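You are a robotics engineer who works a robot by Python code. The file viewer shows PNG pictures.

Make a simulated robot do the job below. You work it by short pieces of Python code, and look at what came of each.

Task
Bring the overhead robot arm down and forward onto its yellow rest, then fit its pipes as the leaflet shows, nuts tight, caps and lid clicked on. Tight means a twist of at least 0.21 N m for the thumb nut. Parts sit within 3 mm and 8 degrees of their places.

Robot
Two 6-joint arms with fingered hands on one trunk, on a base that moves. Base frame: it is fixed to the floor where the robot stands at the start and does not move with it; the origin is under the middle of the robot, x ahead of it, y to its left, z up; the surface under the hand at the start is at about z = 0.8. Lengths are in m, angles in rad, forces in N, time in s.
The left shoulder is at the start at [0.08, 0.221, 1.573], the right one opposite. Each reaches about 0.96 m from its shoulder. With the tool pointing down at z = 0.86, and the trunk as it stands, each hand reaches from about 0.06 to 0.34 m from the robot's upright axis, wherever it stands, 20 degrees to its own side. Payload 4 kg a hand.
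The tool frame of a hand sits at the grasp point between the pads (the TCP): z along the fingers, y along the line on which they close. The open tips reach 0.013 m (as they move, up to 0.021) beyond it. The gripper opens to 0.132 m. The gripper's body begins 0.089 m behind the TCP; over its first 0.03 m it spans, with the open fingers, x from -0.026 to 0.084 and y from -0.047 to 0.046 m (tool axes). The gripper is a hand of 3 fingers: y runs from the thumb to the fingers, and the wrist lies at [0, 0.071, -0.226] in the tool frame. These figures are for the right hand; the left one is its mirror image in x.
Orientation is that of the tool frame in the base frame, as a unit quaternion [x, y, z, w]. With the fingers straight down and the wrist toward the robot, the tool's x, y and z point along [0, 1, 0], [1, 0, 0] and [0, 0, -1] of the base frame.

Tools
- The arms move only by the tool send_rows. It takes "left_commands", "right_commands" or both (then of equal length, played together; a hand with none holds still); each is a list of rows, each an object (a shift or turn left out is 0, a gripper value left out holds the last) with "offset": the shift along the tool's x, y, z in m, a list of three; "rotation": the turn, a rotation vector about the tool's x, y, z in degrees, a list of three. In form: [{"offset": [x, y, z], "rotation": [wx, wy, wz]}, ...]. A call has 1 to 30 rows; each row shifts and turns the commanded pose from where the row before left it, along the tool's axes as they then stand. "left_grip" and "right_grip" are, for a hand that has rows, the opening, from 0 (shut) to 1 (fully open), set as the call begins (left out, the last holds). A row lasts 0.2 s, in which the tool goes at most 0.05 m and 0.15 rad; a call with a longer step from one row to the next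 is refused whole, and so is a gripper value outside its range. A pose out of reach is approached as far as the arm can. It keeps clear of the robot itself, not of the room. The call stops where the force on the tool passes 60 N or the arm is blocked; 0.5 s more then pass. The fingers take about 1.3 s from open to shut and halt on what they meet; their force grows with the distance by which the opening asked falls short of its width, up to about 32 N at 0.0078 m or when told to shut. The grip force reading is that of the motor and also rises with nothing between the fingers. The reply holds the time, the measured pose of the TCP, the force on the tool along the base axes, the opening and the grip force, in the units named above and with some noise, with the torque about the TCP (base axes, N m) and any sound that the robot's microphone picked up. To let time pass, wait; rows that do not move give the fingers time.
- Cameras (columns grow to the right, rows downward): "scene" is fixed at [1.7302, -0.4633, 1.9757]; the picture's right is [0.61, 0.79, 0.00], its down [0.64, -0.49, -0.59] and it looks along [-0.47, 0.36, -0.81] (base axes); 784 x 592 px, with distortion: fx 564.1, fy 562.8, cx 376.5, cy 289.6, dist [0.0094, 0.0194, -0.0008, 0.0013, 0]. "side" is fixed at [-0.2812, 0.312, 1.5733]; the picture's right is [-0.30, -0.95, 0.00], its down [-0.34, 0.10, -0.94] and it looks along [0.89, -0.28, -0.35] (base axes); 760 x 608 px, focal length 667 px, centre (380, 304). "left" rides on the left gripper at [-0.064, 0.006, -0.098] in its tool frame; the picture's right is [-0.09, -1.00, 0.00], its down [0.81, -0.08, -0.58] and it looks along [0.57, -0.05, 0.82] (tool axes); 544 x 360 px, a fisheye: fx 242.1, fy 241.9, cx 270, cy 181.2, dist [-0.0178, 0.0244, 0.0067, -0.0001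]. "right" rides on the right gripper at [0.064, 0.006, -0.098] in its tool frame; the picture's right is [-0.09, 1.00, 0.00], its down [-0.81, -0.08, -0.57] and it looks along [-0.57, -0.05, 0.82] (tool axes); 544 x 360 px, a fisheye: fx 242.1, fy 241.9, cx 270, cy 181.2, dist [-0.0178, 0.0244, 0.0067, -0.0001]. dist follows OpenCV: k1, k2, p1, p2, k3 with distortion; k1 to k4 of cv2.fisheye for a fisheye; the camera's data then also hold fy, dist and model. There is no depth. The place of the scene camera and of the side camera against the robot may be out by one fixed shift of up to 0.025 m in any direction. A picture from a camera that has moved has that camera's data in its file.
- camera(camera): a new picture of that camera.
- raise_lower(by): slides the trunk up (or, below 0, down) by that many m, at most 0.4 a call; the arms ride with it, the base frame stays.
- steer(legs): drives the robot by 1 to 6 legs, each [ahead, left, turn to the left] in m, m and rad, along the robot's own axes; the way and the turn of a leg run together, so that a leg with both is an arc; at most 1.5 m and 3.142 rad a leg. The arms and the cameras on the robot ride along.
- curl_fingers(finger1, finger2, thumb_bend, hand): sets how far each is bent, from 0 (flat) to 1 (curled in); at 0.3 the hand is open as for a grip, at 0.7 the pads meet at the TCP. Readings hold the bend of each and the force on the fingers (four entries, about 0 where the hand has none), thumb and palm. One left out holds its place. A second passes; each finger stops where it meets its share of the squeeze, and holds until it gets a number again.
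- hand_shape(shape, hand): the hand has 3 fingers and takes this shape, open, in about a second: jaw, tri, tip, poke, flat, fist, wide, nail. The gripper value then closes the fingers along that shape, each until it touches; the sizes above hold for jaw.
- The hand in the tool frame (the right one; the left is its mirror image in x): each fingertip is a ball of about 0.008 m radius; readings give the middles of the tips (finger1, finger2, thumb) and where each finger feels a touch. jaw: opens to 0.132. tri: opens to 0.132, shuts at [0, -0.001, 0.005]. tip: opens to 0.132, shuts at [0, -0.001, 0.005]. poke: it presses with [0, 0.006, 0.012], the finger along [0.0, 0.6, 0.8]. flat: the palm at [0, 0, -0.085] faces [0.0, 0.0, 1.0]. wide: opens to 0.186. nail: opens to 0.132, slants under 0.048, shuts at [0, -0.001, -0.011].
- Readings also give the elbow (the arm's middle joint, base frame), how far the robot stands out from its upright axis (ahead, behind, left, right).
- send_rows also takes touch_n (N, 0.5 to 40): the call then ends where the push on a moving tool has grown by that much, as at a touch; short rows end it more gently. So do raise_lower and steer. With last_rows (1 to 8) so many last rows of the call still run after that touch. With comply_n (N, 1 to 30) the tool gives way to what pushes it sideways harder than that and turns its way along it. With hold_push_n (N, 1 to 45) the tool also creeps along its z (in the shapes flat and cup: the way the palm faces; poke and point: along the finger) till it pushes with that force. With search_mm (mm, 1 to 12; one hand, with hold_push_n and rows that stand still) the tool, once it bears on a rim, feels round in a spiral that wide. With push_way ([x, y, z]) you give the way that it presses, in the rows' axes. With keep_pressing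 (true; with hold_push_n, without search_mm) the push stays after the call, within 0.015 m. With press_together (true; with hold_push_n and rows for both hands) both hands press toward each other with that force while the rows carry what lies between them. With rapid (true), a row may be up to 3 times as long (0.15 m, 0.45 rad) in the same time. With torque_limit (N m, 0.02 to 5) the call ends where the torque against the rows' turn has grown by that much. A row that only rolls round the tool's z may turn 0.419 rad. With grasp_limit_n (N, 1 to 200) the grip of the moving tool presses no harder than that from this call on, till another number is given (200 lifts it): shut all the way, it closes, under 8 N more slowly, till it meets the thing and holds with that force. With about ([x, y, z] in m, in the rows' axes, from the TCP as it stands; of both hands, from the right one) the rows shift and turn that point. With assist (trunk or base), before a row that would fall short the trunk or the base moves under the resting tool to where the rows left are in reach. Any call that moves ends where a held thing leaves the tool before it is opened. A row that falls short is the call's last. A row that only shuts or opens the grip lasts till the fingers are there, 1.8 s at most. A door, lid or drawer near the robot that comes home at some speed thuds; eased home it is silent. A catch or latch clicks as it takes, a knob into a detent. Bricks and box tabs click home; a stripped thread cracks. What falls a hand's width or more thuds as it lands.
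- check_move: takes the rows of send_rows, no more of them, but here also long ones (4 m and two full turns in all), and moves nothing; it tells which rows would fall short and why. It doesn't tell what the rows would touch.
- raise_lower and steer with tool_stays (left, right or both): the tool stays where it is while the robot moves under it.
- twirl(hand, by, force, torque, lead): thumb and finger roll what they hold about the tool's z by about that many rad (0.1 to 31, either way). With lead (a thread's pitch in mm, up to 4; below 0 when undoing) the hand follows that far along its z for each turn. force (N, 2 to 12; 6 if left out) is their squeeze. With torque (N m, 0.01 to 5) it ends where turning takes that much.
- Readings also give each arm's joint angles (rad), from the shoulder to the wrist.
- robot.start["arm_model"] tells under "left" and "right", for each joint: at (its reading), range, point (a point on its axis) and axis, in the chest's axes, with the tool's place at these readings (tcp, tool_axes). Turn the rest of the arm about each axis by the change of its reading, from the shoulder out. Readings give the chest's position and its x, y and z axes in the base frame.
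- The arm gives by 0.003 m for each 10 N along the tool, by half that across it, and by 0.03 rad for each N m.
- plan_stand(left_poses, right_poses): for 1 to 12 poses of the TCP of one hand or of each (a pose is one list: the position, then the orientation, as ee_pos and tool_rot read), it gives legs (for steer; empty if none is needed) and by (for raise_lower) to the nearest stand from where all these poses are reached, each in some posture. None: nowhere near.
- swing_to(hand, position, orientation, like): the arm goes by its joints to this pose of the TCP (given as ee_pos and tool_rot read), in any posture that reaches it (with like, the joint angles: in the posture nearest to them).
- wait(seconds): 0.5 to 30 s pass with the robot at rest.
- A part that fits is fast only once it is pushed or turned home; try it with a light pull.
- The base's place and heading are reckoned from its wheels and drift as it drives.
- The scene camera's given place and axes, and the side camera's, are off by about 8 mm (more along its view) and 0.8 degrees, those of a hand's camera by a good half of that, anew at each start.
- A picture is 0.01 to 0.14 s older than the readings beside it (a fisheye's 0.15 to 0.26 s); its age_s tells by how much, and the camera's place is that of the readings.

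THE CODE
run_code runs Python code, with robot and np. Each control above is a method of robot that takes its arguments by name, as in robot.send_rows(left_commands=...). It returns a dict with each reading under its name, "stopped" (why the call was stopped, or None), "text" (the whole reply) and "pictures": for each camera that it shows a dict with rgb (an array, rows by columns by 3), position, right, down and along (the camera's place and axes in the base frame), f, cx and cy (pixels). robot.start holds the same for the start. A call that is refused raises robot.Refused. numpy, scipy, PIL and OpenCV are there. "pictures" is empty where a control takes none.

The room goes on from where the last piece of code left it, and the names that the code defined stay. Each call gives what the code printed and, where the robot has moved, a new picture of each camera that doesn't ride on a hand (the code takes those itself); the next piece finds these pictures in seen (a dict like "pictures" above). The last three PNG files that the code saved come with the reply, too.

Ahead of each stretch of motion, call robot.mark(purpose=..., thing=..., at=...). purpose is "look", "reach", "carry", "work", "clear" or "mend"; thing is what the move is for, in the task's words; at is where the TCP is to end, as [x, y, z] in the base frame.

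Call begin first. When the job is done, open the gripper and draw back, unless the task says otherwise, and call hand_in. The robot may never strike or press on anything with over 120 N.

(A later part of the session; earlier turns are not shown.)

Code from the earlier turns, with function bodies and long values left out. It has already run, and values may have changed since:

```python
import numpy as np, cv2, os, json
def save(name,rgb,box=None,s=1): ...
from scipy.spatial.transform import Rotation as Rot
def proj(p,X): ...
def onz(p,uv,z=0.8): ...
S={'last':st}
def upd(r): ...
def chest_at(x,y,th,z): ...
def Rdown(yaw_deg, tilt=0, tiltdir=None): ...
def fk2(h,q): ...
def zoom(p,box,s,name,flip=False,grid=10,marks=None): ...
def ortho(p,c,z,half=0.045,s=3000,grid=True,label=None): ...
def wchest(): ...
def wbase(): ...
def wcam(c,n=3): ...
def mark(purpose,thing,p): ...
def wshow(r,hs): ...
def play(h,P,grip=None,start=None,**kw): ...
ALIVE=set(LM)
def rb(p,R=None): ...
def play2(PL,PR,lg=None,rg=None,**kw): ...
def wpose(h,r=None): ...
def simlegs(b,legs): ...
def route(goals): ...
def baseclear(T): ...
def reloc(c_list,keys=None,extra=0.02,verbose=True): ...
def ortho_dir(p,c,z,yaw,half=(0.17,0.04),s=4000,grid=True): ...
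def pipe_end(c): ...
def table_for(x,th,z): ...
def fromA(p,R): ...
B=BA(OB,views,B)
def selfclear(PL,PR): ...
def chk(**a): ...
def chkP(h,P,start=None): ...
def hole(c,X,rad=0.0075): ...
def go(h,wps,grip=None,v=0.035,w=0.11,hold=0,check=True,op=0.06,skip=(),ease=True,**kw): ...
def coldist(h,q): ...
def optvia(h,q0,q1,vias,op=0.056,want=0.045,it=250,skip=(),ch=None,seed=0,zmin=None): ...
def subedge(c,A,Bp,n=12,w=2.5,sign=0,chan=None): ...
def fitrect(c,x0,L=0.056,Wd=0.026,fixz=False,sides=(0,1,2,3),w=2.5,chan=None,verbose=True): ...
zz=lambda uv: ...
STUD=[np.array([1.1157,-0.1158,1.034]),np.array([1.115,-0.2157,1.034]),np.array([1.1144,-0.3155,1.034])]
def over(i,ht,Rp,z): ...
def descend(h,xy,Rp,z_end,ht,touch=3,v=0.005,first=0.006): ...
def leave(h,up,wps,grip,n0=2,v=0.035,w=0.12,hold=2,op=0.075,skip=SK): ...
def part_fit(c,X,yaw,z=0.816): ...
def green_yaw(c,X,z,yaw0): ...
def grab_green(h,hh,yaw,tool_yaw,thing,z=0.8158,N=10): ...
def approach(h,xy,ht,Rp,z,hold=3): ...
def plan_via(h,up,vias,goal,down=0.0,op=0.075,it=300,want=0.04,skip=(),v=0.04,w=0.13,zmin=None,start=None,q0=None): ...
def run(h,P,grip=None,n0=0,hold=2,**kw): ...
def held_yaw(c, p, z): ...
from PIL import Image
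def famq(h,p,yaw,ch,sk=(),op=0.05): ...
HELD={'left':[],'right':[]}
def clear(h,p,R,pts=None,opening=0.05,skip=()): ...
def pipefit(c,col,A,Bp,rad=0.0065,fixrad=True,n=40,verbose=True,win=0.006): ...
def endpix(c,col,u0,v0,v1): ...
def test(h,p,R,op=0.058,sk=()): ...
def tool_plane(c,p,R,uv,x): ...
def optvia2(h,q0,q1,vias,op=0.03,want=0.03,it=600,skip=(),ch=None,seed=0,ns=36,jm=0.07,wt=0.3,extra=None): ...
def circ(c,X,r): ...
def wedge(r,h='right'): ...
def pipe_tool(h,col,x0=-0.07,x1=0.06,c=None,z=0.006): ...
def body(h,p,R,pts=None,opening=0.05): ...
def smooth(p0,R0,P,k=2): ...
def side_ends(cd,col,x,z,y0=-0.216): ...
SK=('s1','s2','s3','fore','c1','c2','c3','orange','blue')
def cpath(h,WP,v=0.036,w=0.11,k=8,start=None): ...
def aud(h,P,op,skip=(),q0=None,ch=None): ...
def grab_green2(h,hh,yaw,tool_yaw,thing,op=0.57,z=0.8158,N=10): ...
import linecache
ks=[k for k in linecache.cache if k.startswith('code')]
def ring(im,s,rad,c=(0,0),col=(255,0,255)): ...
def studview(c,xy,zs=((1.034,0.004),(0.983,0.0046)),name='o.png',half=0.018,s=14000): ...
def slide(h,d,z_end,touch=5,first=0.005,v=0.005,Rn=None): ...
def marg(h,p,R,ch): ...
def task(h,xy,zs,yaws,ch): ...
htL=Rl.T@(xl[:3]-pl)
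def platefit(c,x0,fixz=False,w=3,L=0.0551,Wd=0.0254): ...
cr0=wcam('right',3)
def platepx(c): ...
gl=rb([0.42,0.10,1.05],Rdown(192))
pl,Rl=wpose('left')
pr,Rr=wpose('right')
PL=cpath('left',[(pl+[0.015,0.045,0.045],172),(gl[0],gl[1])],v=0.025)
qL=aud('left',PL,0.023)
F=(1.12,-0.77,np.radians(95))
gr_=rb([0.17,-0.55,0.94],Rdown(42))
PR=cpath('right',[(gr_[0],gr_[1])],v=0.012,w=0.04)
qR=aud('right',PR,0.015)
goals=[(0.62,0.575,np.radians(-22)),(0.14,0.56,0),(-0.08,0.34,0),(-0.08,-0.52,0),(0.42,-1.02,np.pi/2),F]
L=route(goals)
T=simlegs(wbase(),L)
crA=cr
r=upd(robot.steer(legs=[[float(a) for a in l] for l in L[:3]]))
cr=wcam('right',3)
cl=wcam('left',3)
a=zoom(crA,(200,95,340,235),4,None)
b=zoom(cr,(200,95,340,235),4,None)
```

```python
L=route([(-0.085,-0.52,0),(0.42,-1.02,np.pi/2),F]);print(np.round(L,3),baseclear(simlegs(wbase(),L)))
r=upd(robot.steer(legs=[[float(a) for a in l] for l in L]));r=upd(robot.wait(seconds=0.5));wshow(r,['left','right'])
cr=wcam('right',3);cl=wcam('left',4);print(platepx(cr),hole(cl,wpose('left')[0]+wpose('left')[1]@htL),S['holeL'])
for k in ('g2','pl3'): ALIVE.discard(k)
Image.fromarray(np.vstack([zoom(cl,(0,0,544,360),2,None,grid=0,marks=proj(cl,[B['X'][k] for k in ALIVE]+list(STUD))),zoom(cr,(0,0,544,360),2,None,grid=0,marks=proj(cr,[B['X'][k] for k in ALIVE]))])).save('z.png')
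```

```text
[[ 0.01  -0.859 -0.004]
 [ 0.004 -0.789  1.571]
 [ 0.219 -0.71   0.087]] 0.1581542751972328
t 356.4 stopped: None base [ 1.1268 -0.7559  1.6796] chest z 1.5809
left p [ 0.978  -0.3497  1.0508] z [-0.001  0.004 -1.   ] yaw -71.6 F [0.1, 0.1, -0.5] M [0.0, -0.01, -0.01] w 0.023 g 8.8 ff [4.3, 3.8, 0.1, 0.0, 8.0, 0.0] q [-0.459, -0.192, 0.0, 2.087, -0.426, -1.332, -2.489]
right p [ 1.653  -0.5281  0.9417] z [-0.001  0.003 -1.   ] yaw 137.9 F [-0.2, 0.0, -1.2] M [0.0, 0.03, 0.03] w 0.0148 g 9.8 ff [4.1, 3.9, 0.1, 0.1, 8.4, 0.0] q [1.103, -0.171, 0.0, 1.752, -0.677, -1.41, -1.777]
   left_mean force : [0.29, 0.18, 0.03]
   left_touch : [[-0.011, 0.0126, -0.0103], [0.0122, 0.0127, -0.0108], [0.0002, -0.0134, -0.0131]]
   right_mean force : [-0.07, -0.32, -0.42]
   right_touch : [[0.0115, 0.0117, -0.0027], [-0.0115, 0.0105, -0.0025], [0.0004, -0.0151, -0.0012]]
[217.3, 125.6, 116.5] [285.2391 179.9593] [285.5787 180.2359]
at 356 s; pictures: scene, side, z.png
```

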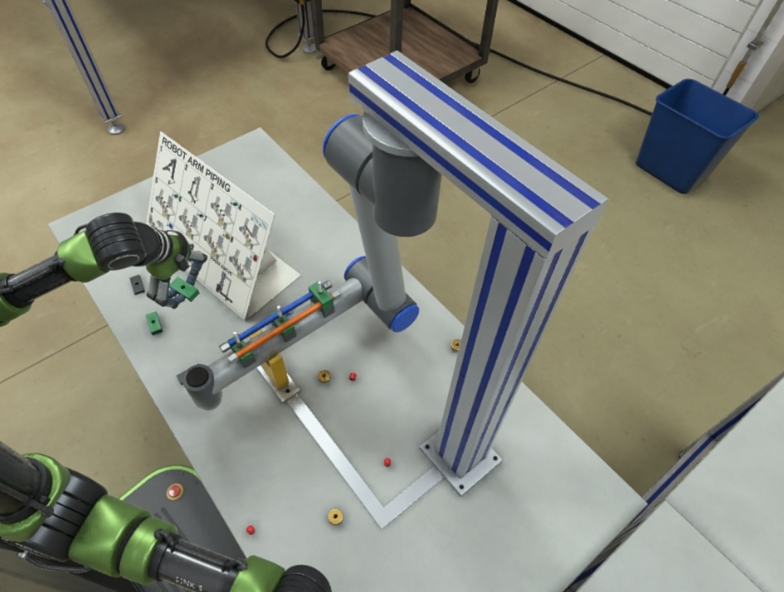

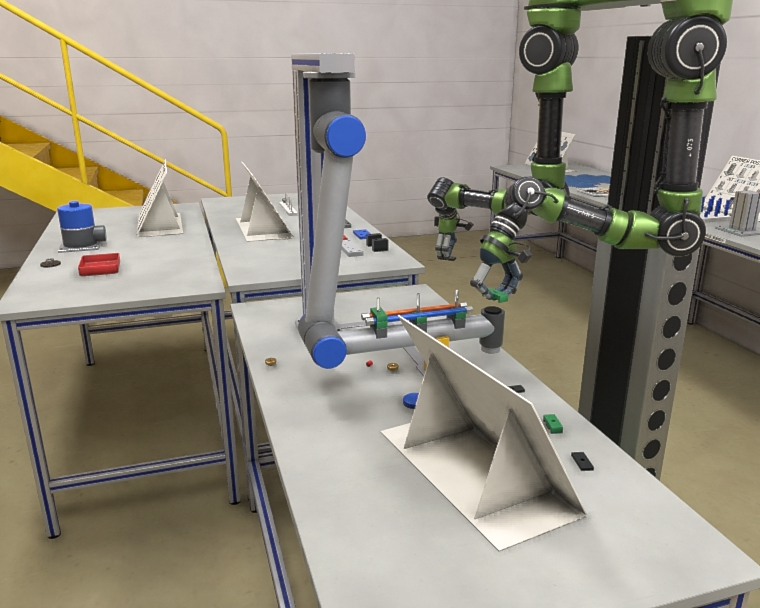

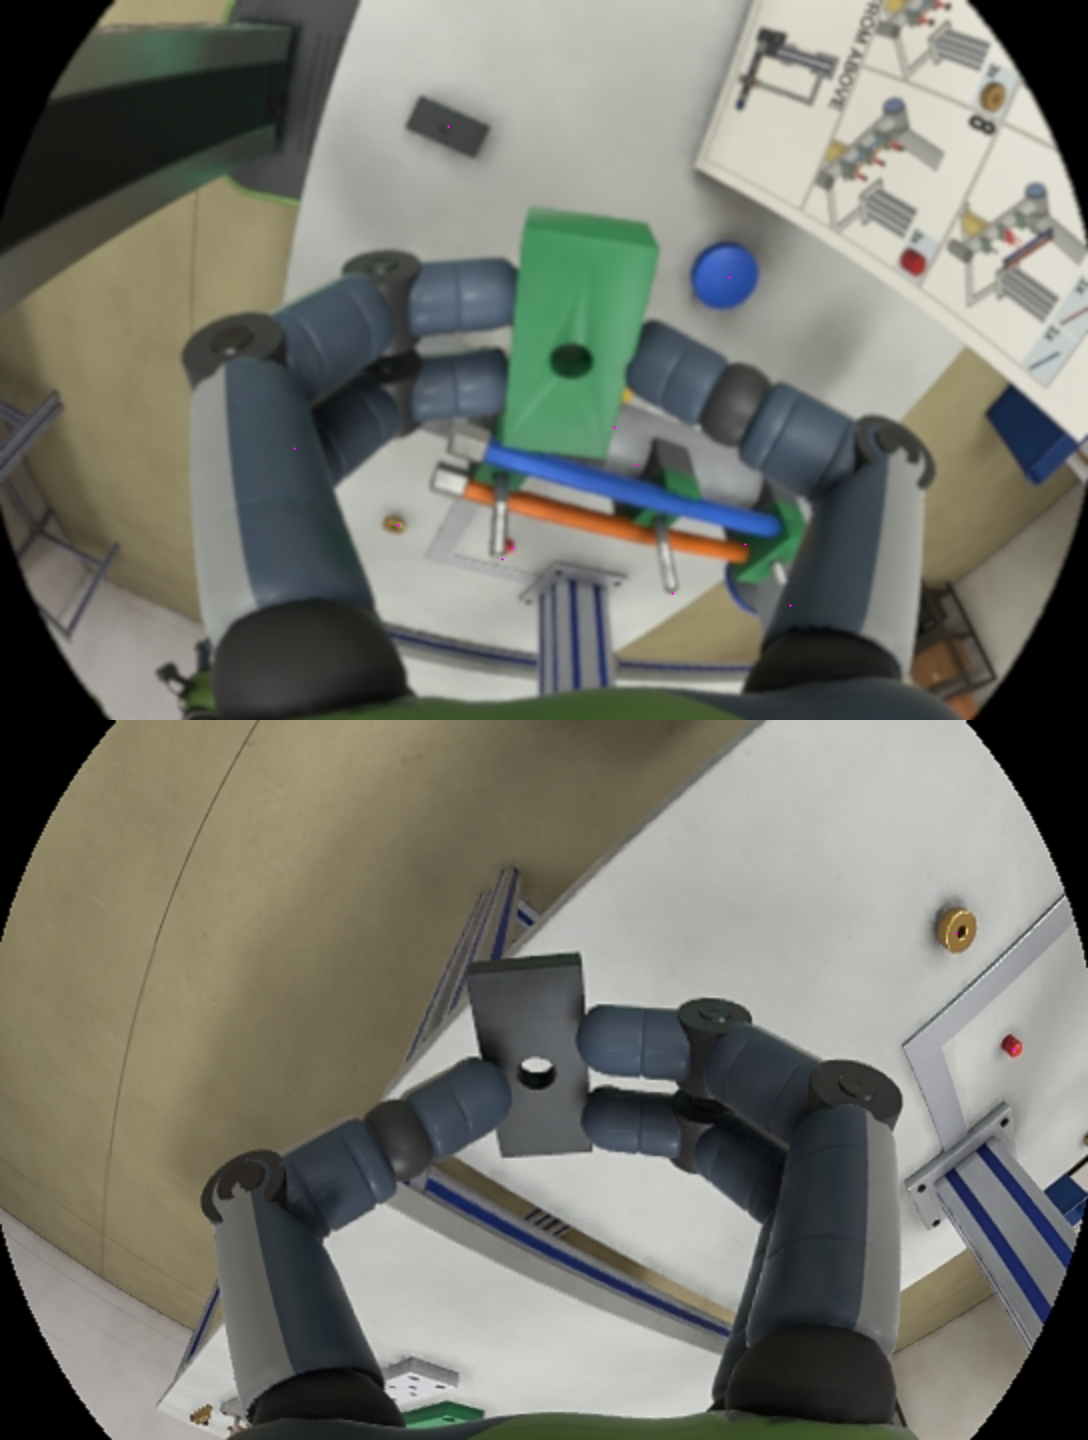

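```python
reloc([(cl,'left'),(cr,'right')],['pl2','lid','nut2','cap2'],extra=0.012)
cl=wcam('left',6);pl,Rl=wpose('left');print(wbase())
G=lambda a:a[...,1]-a[...,0]
xl=fitrect(cl,np.r_[pl+Rl@htL,np.arctan2(Rl[1,0],Rl[0,0])],w=2.5);htL2=Rl.T@(xl[:3]-pl);dyaw=(np.degrees(xl[3]-np.arctan2(Rl[1,0],Rl[0,0]))+90)%180-90;print(htL2,dyaw)
Image.fromarray(ortho_dir(cl,xl[:3],xl[2],np.degrees(xl[3]),(0.04,0.025),10000)).save('o.png')
Rp=Rdown(-90.3-dyaw);hv=over(1,htL2,Rp,1.112)
P=cpath('left',[((1.04,-0.29,1.095),-80),(hv,Rp)],v=0.03)
aud('left',P,0.023);print(chkP('left',P))
```

```text
drift [ 0.0069 -0.0016 -0.0154] -> [ 0.0073 -0.0012 -0.0112] [('pl2', [-0.3, -2.1]), ('lid', [2.2, 0.4]), ('nut2', [0.9, -0.5]), ('cap2', [0.6, -0.1]), ('nut2', [-0.7, -0.2]), ('cap2', [-0.1, 0.1])]
[ 1.1295 -0.7549  1.6838]
rect [ 0.9787 -0.3495  1.0691] yaw 17.87 med res 0.21 [12, 12, 10, 12]
[-0.0003 -0.0001 -0.0183] -0.7956307812850127
left 9 clear [101, 90, 83, 79, 81, 76, 71, 71, 71] (0.071, 'held-s2') ikerr 0.0 jm 0.31 col 0.16 dq 0.07 qend [-0.59  0.29  0.    1.7  -0.31 -1.36 -2.69]
True
at 356 s; pictures: scene, side, o.png
```

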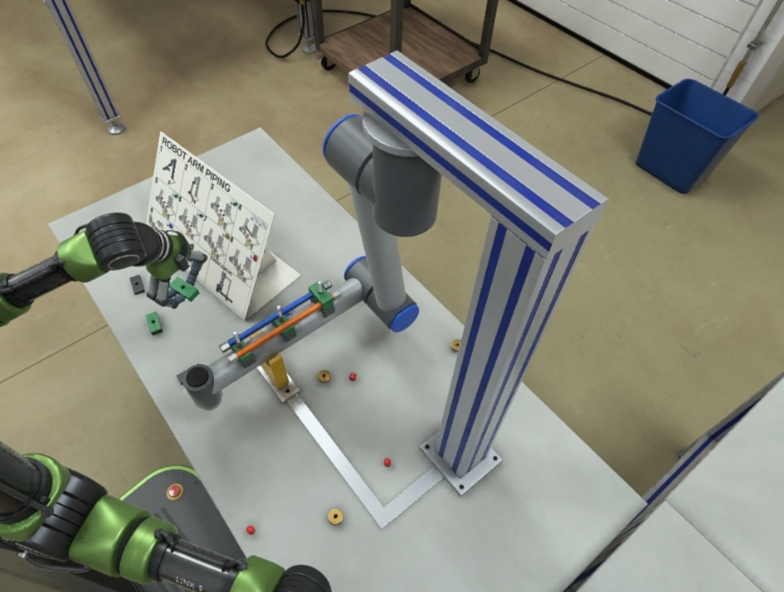

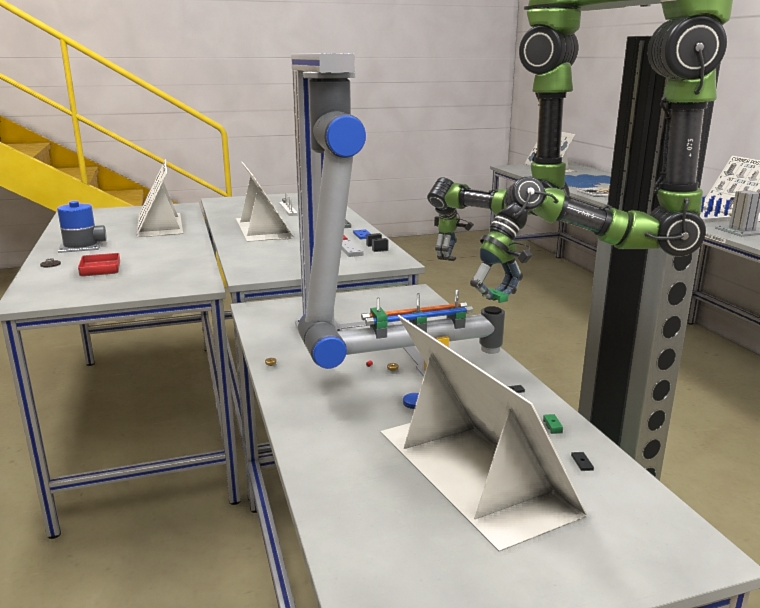

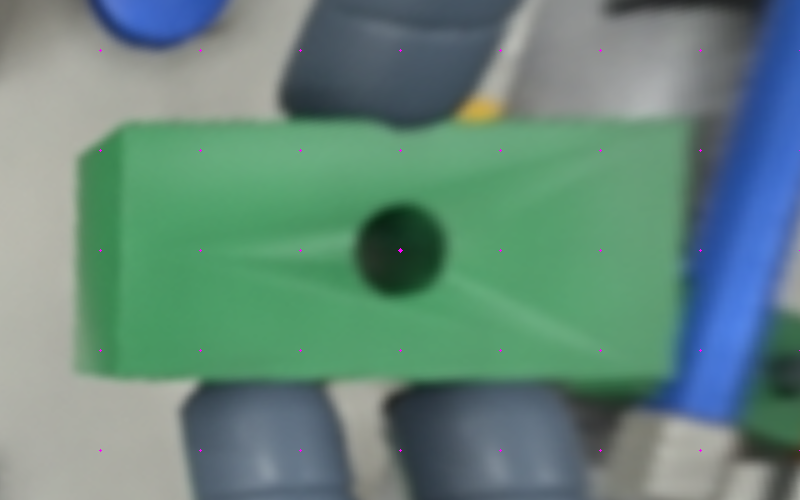

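```python
Rx=lambda d:Rot.from_euler('x',d,degrees=True).as_matrix()
Rp=Rdown(-90.3+0.7)@Rx(-2.5);hb=np.array([0.0,-0.0008,-0.0027])
hv=np.r_[STUD[1][:2],1.115]-Rp@hb
P=cpath('left',[((1.04,-0.29,1.095),-80),(hv,Rp)],v=0.028)
aud('left',P,0.023);assert chkP('left',P)
r=run('left',P,hold=2)
cl=wcam('left',8);pl,Rl=wpose('left');hp=pl+Rl@hb;print(hp)
save('r0.png',cl['rgb'],s=2);studview(cl,hp[:2],zs=((1.0355,0.003),(0.983,0.0046)),half=0.032,s=8000)
```

```text
left 9 clear [101, 90, 83, 79, 81, 76, 71, 71, 71] (0.071, 'held-s2') ikerr 0.0 jm 0.3 col 0.16 dq 0.08 qend [-0.58  0.31  0.    1.67 -0.29 -1.4  -2.7 ]
t 359.5 stopped: None base [ 1.1295 -0.7549  1.6838] chest z 1.5802
left p [ 1.1156 -0.218   1.1116] z [ 0.002 -0.042 -0.999] yaw -89.4 F [-0.7, 0.4, -0.2] M [-0.02, -0.01, -0.01] w 0.0219 g 8.6 ff [3.5, 3.2, 0.0, 0.1, 6.6, 0.0] q [-0.588, 0.298, 0.0, 1.705, -0.29, -1.41, -2.698]
   left_mean force : [-0.12, 0.03, -0.18]
   left_touch : [[-0.0109, 0.0116, -0.0105], [0.0113, 0.0115, -0.0114], [0.0003, -0.0144, -0.0124]]
   right_mean force : [-0.17, -0.44, -0.11]
   right_touch : [[0.0103, 0.0112, -0.0028], [-0.0116, 0.0114, -0.0035], [0.0001, -0.0148, -0.0018]]
[ 1.1156 -0.2171  1.1143]
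at 359 s; pictures: scene, side, r0.png, o.png
```

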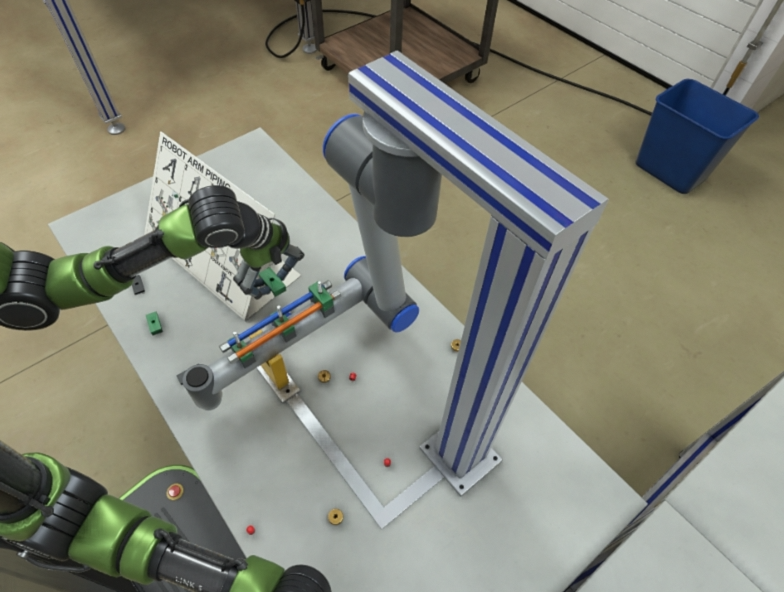

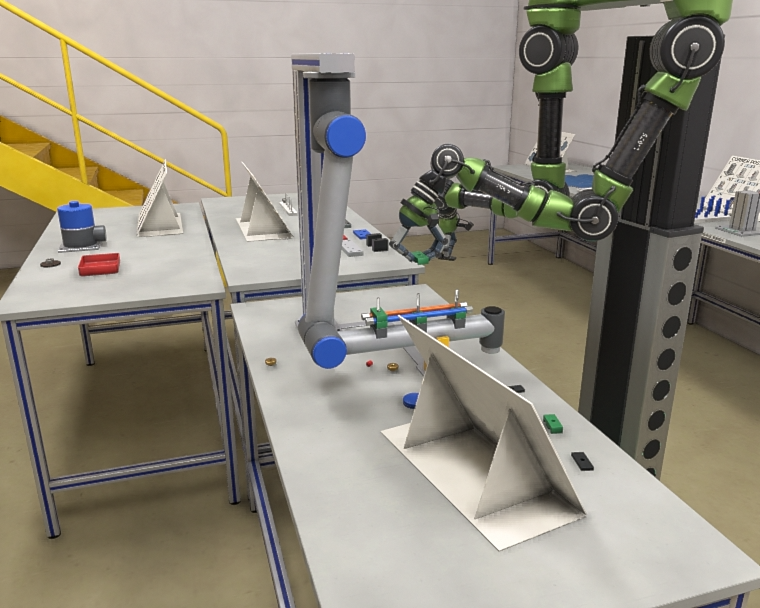

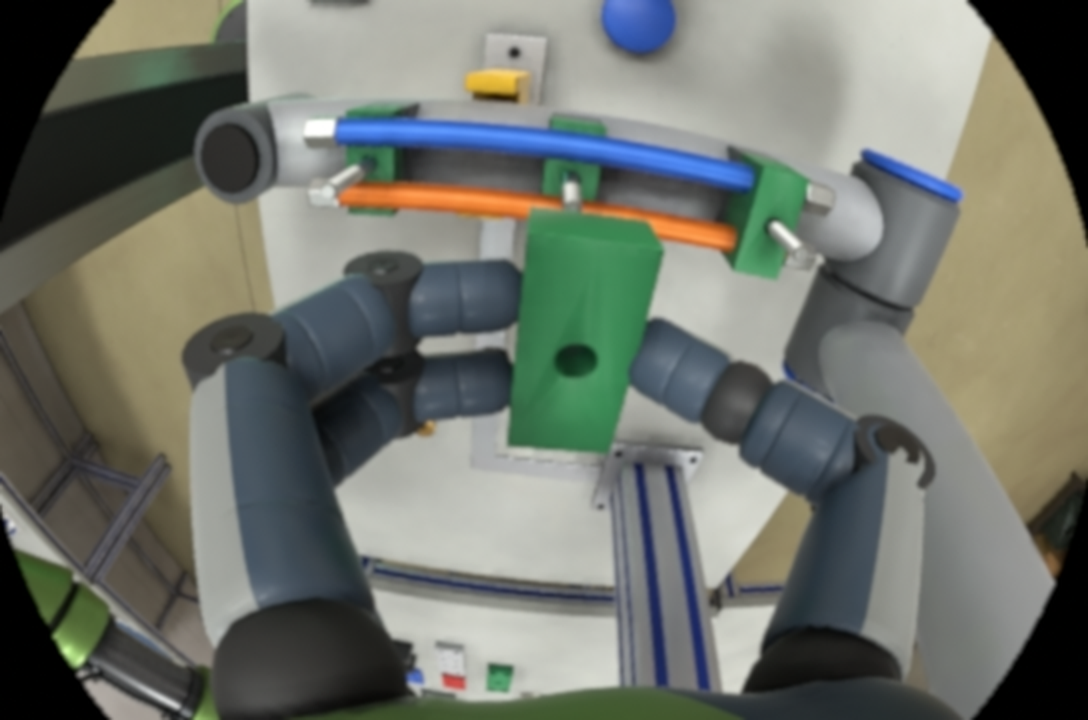

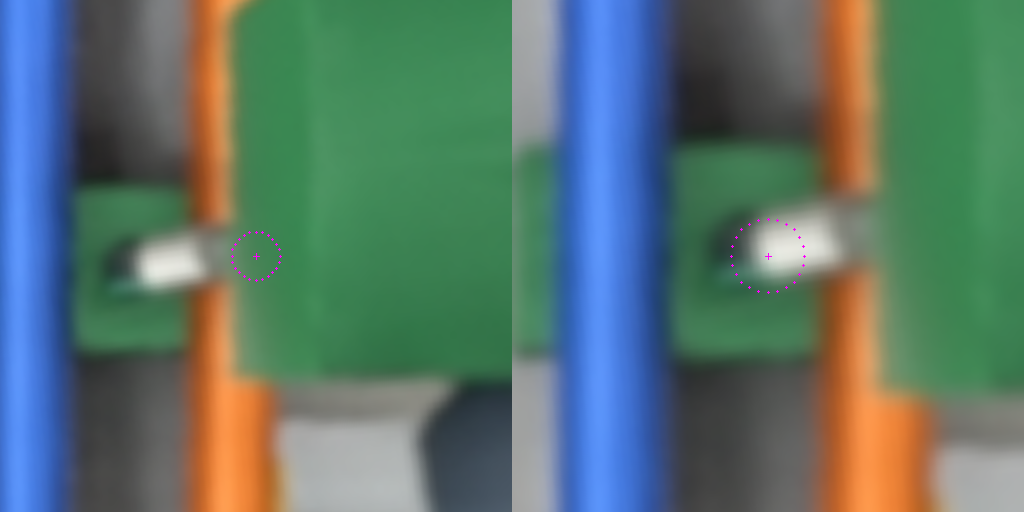

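```python
def heldfit(h,c,ht0,zfix=None,L=0.056,Wd=0.026,across=True,w=3):
    p,R=wpose(h);q=dict(c);q['position']=R.T@(c['position']-p)
    for k in('right','down','along'): q[k]=R.T@c[k]
    x=fitrect(q,np.r_[ht0,0 if across else np.pi/2],L=L,Wd=Wd,fixz=zfix is not None,w=w);return x,q
x,q=heldfit('left',cl,[0,-0.001,-0.0178],zfix=1);print(onz(q,hole(q,x[:3]),-0.0178))
hb=np.array([x[0],x[1]-0.0007,-0.003])
st2=hp[:2]+[-0.0028,0.0005];print(st2)
tg=np.r_[st2,1.045]-Rl@hb
r=go('left',[(tg,Rl)],v=0.02,hold=2,skip=SK,op=0.023)
cl=wcam('left',8);pl,Rl=wpose('left');x,q=heldfit('left',cl,x[:3],zfix=1);hb=np.array([x[0],x[1]-0.0007,-0.003]);hp=pl+Rl@hb;print(hp)
def clampview(c,xy,z,name='o.png',s=9000,half=(0.04,0.025)):
    im=ortho(c,xy,z,half,s,grid=False);H,W=im.shape[:2]
    for t in np.linspace(-1,1,15):
        for a,b in ((t*0.028,0.013),(t*0.028,-0.013),(0.028,t*0.013),(-0.028,t*0.013)): cv2.circle(im,(int(round(W/2-.5+a*s)),int(round(H/2-.5-b*s))),1,(255,0,255),-1)
    im=ring(im,s,0.0046);Image.fromarray(im).save(name)
clampview(cl,hp[:2],0.983);cd=wcam('side',8);zoom(cd,(390,265,450,335),12,'d.png')
```

```text
rect [-0.0008 -0.001  -0.0178] yaw 0.61 med res 0.16 [12, 12, 11]
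[-0.0004 -0.0008 -0.0178]
[ 1.1128 -0.2166]
left rows 7 ikerr 0.0001 jointmargin 0.31 max dq 0.05 clear (0.11, 'held-restL', 4) qend [-0.58  0.26  0.    1.54 -0.3  -1.22 -2.65]
t 360.9 stopped: None base [ 1.1295 -0.7549  1.6838] chest z 1.5802
left p [ 1.1126 -0.2169  1.0445] z [ 0.002 -0.043 -0.999] yaw -89.5 F [-0.6, 0.3, 0.1] M [0.0, 0.02, 0.0] w 0.0219 g 8.9 ff [3.4, 3.2, 0.1, 0.0, 6.7, 0.0] q [-0.581, 0.255, 0.0, 1.56, -0.3, -1.23, -2.649]
   left_mean force : [0.54, 0.28, -0.19]
   left_touch : [[-0.0104, 0.0119, -0.0111], [0.0121, 0.0119, -0.0111], [0.0002, -0.014, -0.0116]]
   right_mean force : [-0.13, -0.29, -0.4]
   right_touch : [[0.0109, 0.0113, -0.0031], [-0.012, 0.0108, -0.0031], [0.0, -0.0148, -0.0018]]
rect [-0.0008 -0.001  -0.0178] yaw 0.55 med res 0.17 [10, 12, 11]
[ 1.1118 -0.2151  1.0475]
at 361 s; pictures: scene, side, o.png, d.png
```

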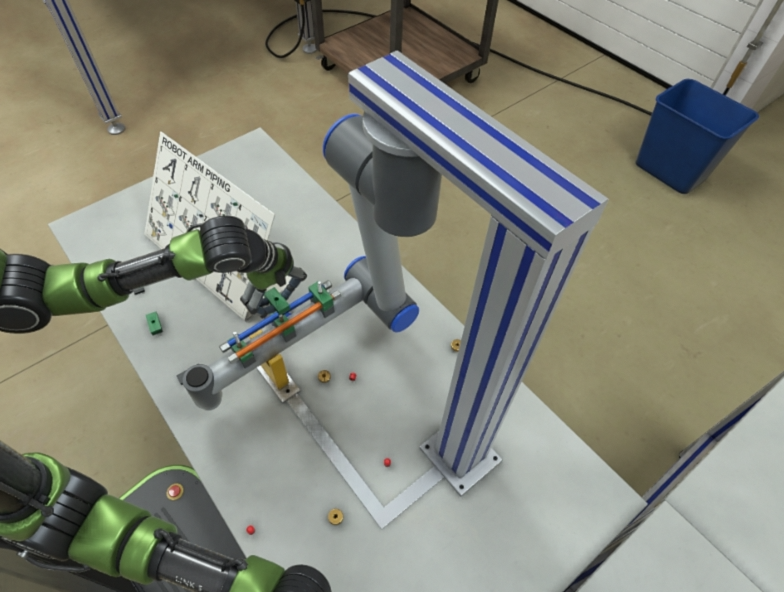

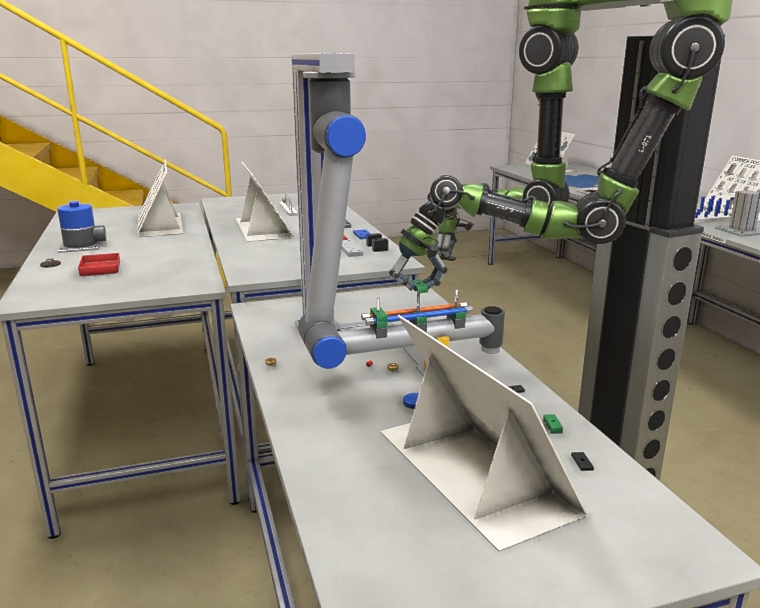

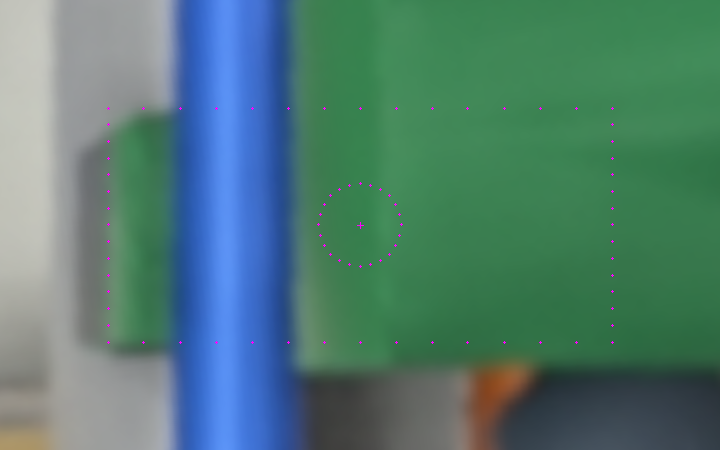

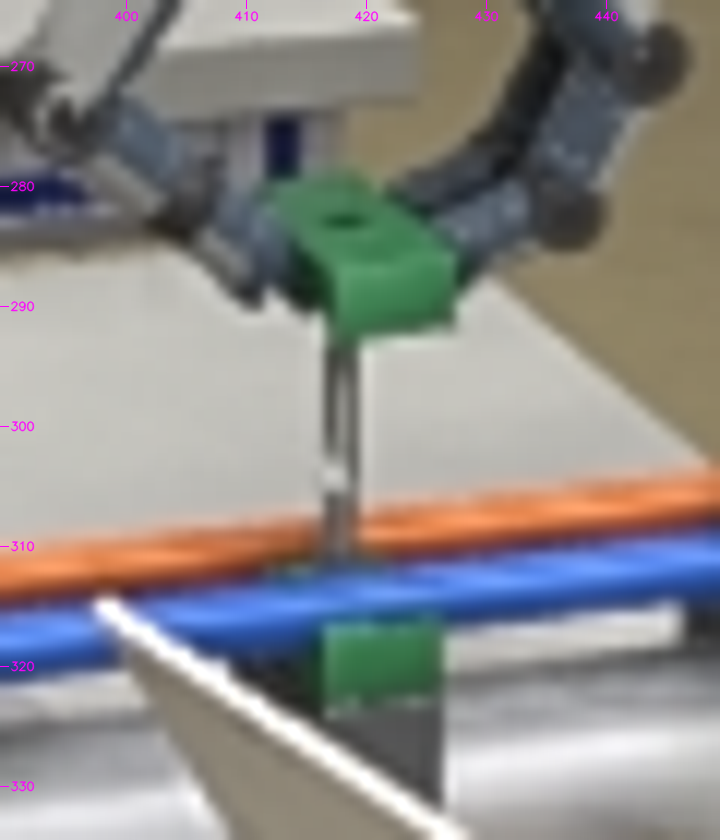

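```python
r=play('left',[(pl+[0.002,-0.0003,-0.002],Rl),(pl+[0.003,-0.0004,-0.005],Rl),(pl+[0.003,-0.0004,-0.005],Rl)])
cl=wcam('left',8);pl,Rl=wpose('left');x,q=heldfit('left',cl,x[:3],zfix=1);hb=np.array([x[0],x[1]-0.0007,-0.003]);hp=pl+Rl@hb;print(hp)
clampview(cl,hp[:2],0.983);cd=wcam('side',8);cs=wcam('scene',8)
a=zoom(cd,(395,270,445,330),12,None);b=zoom(cs,(255,280,305,340),12,None);Image.fromarray(np.hstack([a,b])).save('d.png')
```

```text
t 361.7 stopped: None base [ 1.1295 -0.7549  1.6838] chest z 1.5802
left p [ 1.1165 -0.2185  1.0375] z [ 0.002 -0.043 -0.999] yaw -89.5 F [0.8, -0.1, 0.0] M [-0.02, 0.02, -0.01] w 0.0216 g 9.4 ff [3.5, 3.9, 0.0, 0.0, 7.6, 0.0] q [-0.586, 0.255, 0.0, 1.546, -0.305, -1.218, -2.637]
   left_touch : [[-0.0109, 0.0132, -0.0106], [0.0116, 0.013, -0.0111], [0.0003, -0.0134, -0.0115]]
   right_touch : [[0.011, 0.0106, -0.0035], [-0.0118, 0.0113, -0.003], [0.0001, -0.0152, -0.0019]]
rect [-0.0008 -0.0009 -0.0178] yaw 0.67 med res 0.17 [11, 12, 11]
[ 1.1157 -0.2167  1.0404]
at 362 s; pictures: scene, side, o.png, d.png
```

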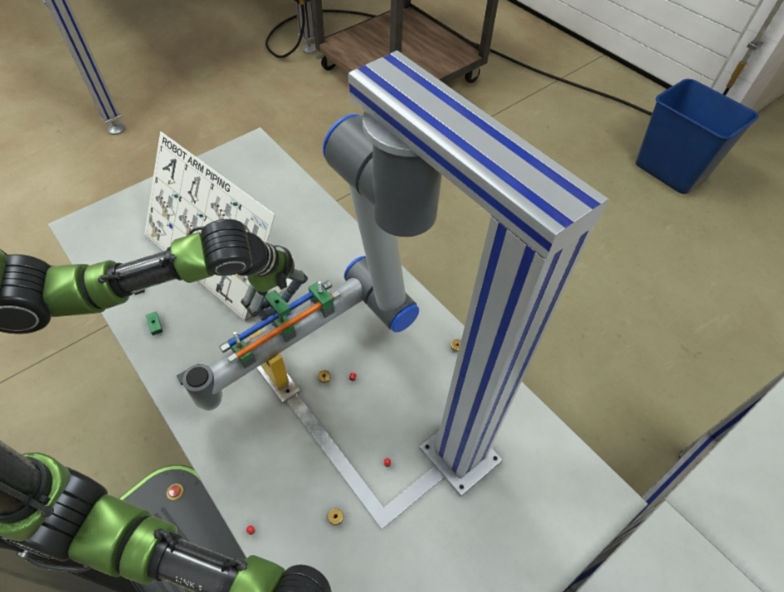

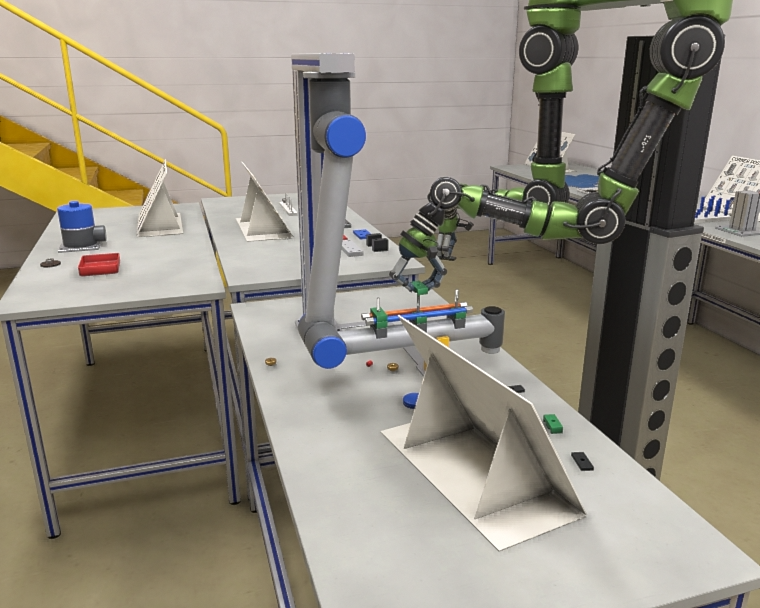

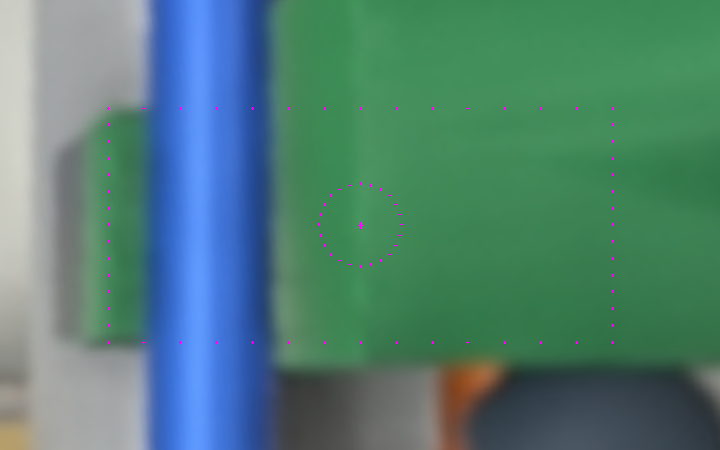

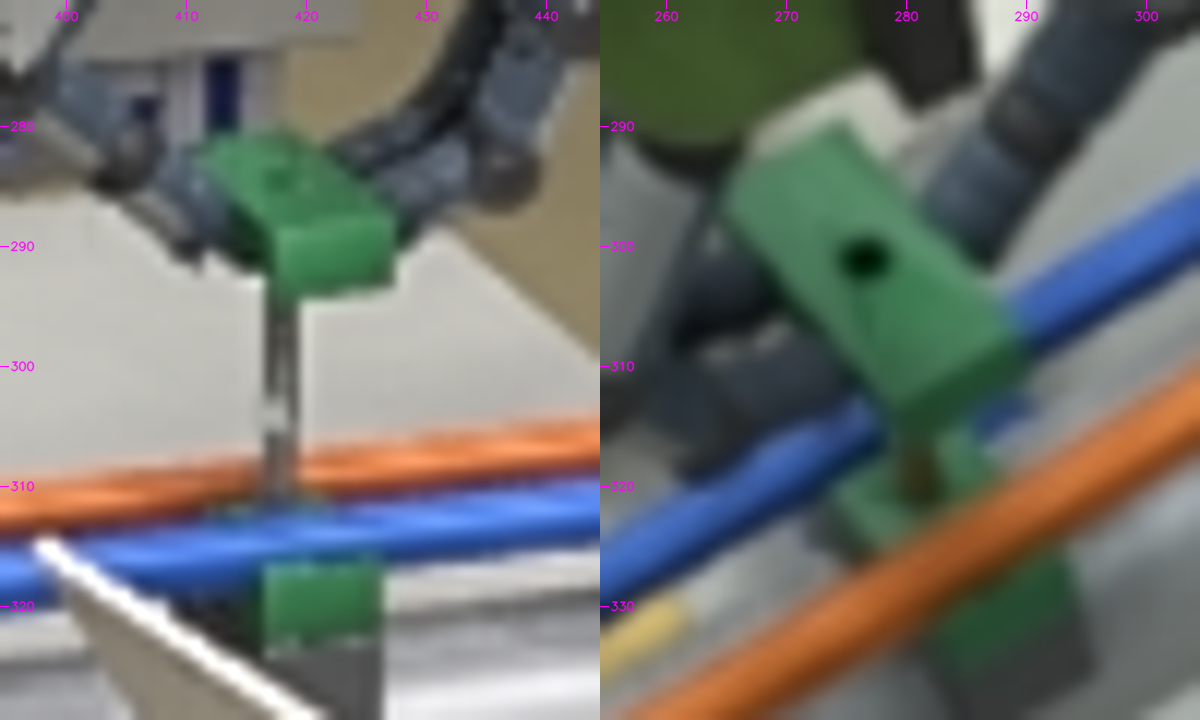

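```python
r=slide('left',np.array([0,0]),0.984,touch=4,first=0.005)
cl=wcam('left',4);save('r0.png',cl['rgb'],s=2);cd=wcam('side',8);zoom(cd,(350,280,490,340),8,'d.png')
```

```text
t 364.5 stopped: None base [ 1.1295 -0.7549  1.6838] chest z 1.5802
left p [ 1.1165 -0.2186  0.9853] z [ 0.002 -0.042 -0.999] yaw -89.5 F [-1.4, 1.3, 3.7] M [-0.02, 0.04, 0.01] w 0.0215 g 8.7 ff [5.1, 3.5, 0.1, 0.0, 9.2, 0.0] q [-0.588, 0.248, 0.0, 1.405, -0.326, -1.075, -2.587]
   left_touch : [[-0.0129, 0.0127, -0.009], [0.0117, 0.0138, -0.011], [0.0, -0.0122, -0.0115]]
   right_touch : [[0.0112, 0.0109, -0.0031], [-0.0121, 0.011, -0.0029], [-0.0001, -0.0153, -0.002]]
at 364 s; pictures: scene, side, r0.png, d.png
```

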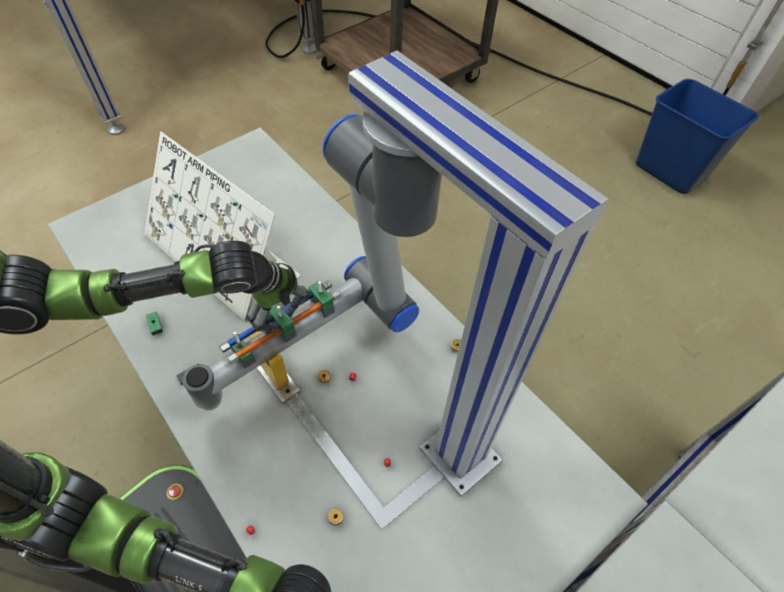

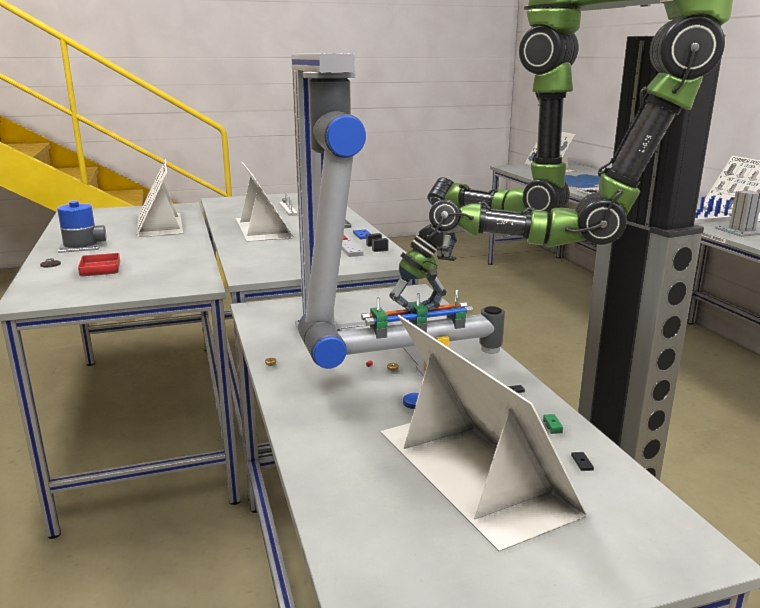

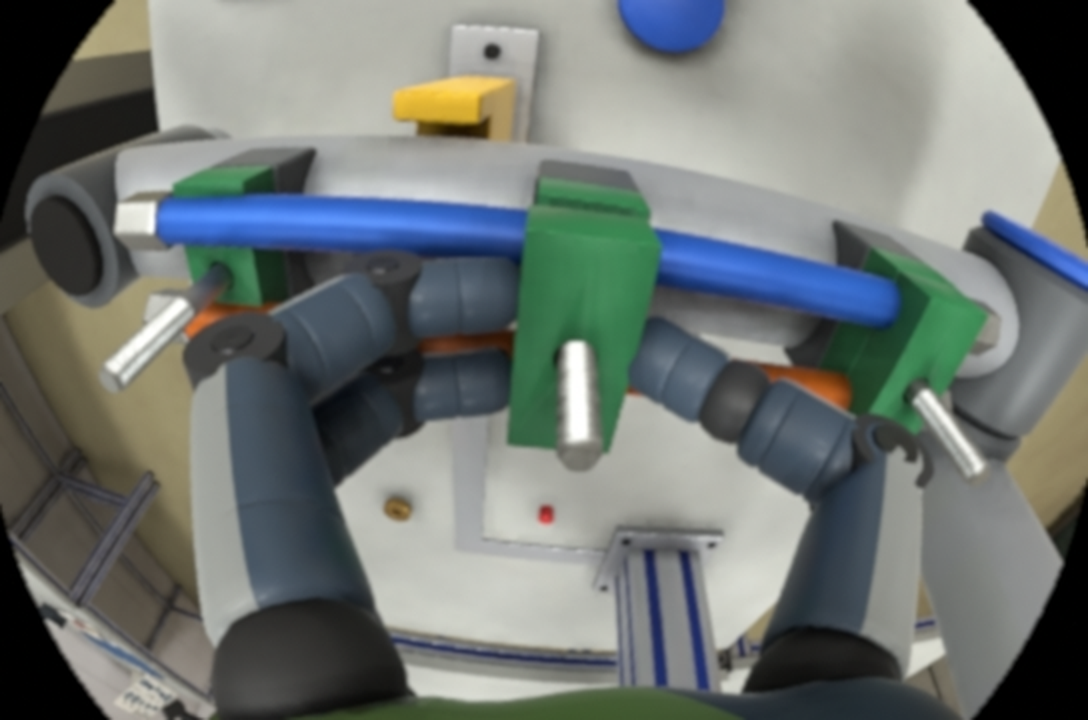

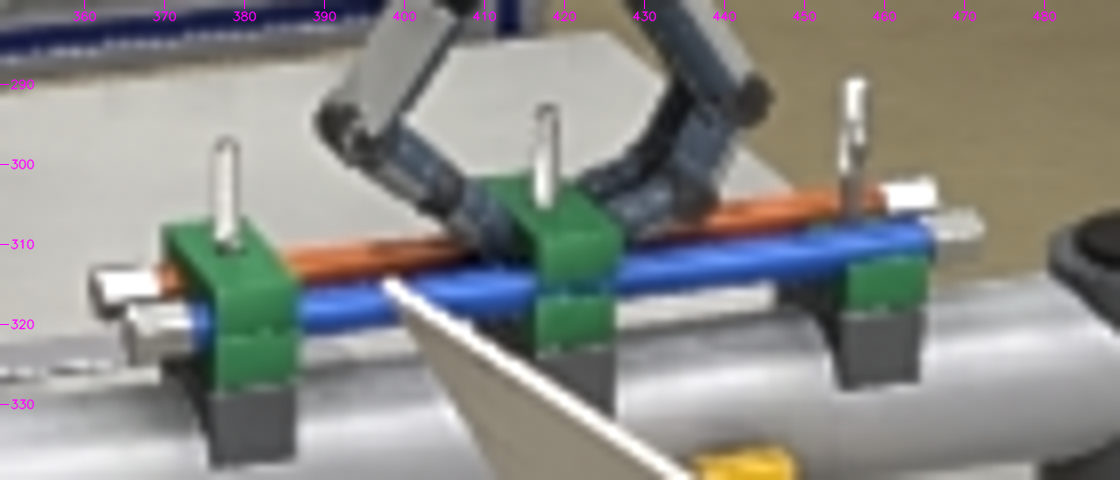

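```python
ch=wchest();HELD['left']=[]
for y in (-12,168): print('g1',y,[test('left',(0.817,-0.426,z),Rdown(y),op=0.075) for z in (0.816,0.878)])
for y in (0,180): print('s3',y,[test('left',(1.115,-0.316,z),Rdown(y),op=0.055,sk=SK) for z in (0.997,1.083)])
for y in (-102,78): print('pl1',y,[test('left',(0.678,-0.408,z),Rdown(y),op=0.035) for z in (0.803,0.87)])
for y in (-4,176): print('pl2',y,[test('left',(0.995,-0.421,z),Rdown(y),op=0.035) for z in (0.803,0.87)],[test('right',(0.995,-0.421,z),Rdown(y),op=0.035) for z in (0.803,0.87)])
for i in range(3): print('R s',i,[test('right',(*STUD[i][:2],z),Rdown(-90),op=0.02,sk=SK) for z in (1.0,1.1)])
```

```text
g1 -12 [[(0.89, (0.077, 'hand-table'), 0.14, [-0.06, -0.2, 0.0, 1.39, -0.76, -1.11, -1.51])], [(0.76, (0.139, 'hand-table'), 0.123, [-0.06, -0.27, 0.0, 1.64, -0.71, -1.25, -1.64])]]
g1 168 [[(0.34, (0.077, 'hand-table'), 0.197, [0.36, -0.03, 0.0, 1.21, 0.52, -1.66, 0.81])], [(0.17, (0.132, 'fing-leaf'), 0.171, [0.36, -0.1, 0.0, 1.48, 0.54, -1.84, 0.91])]]
s3 0 [[], []]
s3 180 [[(0.54, (0.057, 'fing-restL'), 0.216, [-0.47, 0.09, 0.0, 1.63, 0.65, -1.46, 1.94])], [(0.35, (0.123, 'fing-wr'), 0.226, [-0.47, 0.13, 0.0, 1.84, 0.65, -1.66, 2.09])]]
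pl1 -102 [[(1.12, (0.053, 'fing-leaf'), 0.202, [0.69, -0.01, 0.0, 1.16, 0.77, -0.89, 1.7])], [(0.95, (0.087, 'fing-leaf'), 0.171, [0.69, -0.1, 0.0, 1.46, 0.67, -1.06, 1.88])]]
pl1 78 [[(0.4, (0.055, 'fing-leaf'), 0.312, [0.4, 0.29, 0.0, 0.76, -0.44, -1.61, -0.61])], [(0.15, (0.089, 'fing-leaf'), 0.268, [0.4, 0.17, 0.0, 1.15, -0.46, -1.85, -0.73])]]
pl2 -4 [[(0.49, (0.013, 'hand-wr'), 0.182, [-0.65, -0.03, 0.0, 1.17, -0.61, -1.52, -0.96])], [(0.31, (0.015, 'fing-wr'), 0.169, [-0.65, -0.11, 0.0, 1.47, -0.62, -1.69, -1.08])]] [[(0.94, (-0.013, 'held-table'), 0.196, [-0.75, 0.07, 0.0, 1.06, 0.68, -0.65, 2.06])], [(0.75, (0.015, 'fing-wr'), 0.179, [-0.76, -0.02, 0.0, 1.38, 0.54, -0.84, 2.25])]]
pl2 176 [[(0.76, (0.016, 'fing-wr'), 0.165, [-0.19, -0.12, 0.0, 1.27, 0.75, -1.25, 1.3])], [(0.61, (0.01, 'fing-wr'), 0.145, [-0.19, -0.2, 0.0, 1.55, 0.71, -1.4, 1.44])]] [[], [(0.14, (0.01, 'fing-wr'), 0.245, [-0.93, 0.36, 0.0, 0.88, -0.3, -1.87, -0.45])]]
R s 0 [[(0.39, (0.051, 'hand-upper'), 0.313, [-0.33, 0.38, 0.0, 1.23, -0.33, -1.0, -2.61])], [(0.3, (0.04, 'hand-upper'), 0.32, [-0.33, 0.41, 0.0, 1.49, -0.29, -1.27, -2.7])]]
R s 1 [[(0.46, (0.067, 'held-restR'), 0.23, [-0.43, 0.13, 0.0, 1.59, -0.38, -1.12, -2.54])], [(0.36, (0.113, 'fing-upper'), 0.244, [-0.43, 0.18, 0.0, 1.82, -0.34, -1.39, -2.64])]]
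R s 2 [[(0.6, (0.065, 'held-restL'), 0.172, [-0.58, -0.08, 0.0, 1.83, -0.45, -1.21, -2.41])], [(0.47, (0.139, 'held-wr'), 0.183, [-0.58, -0.03, 0.0, 2.07, -0.42, -1.48, -2.53])]]
at 364 s; pictures: none, as the robot has not moved
```

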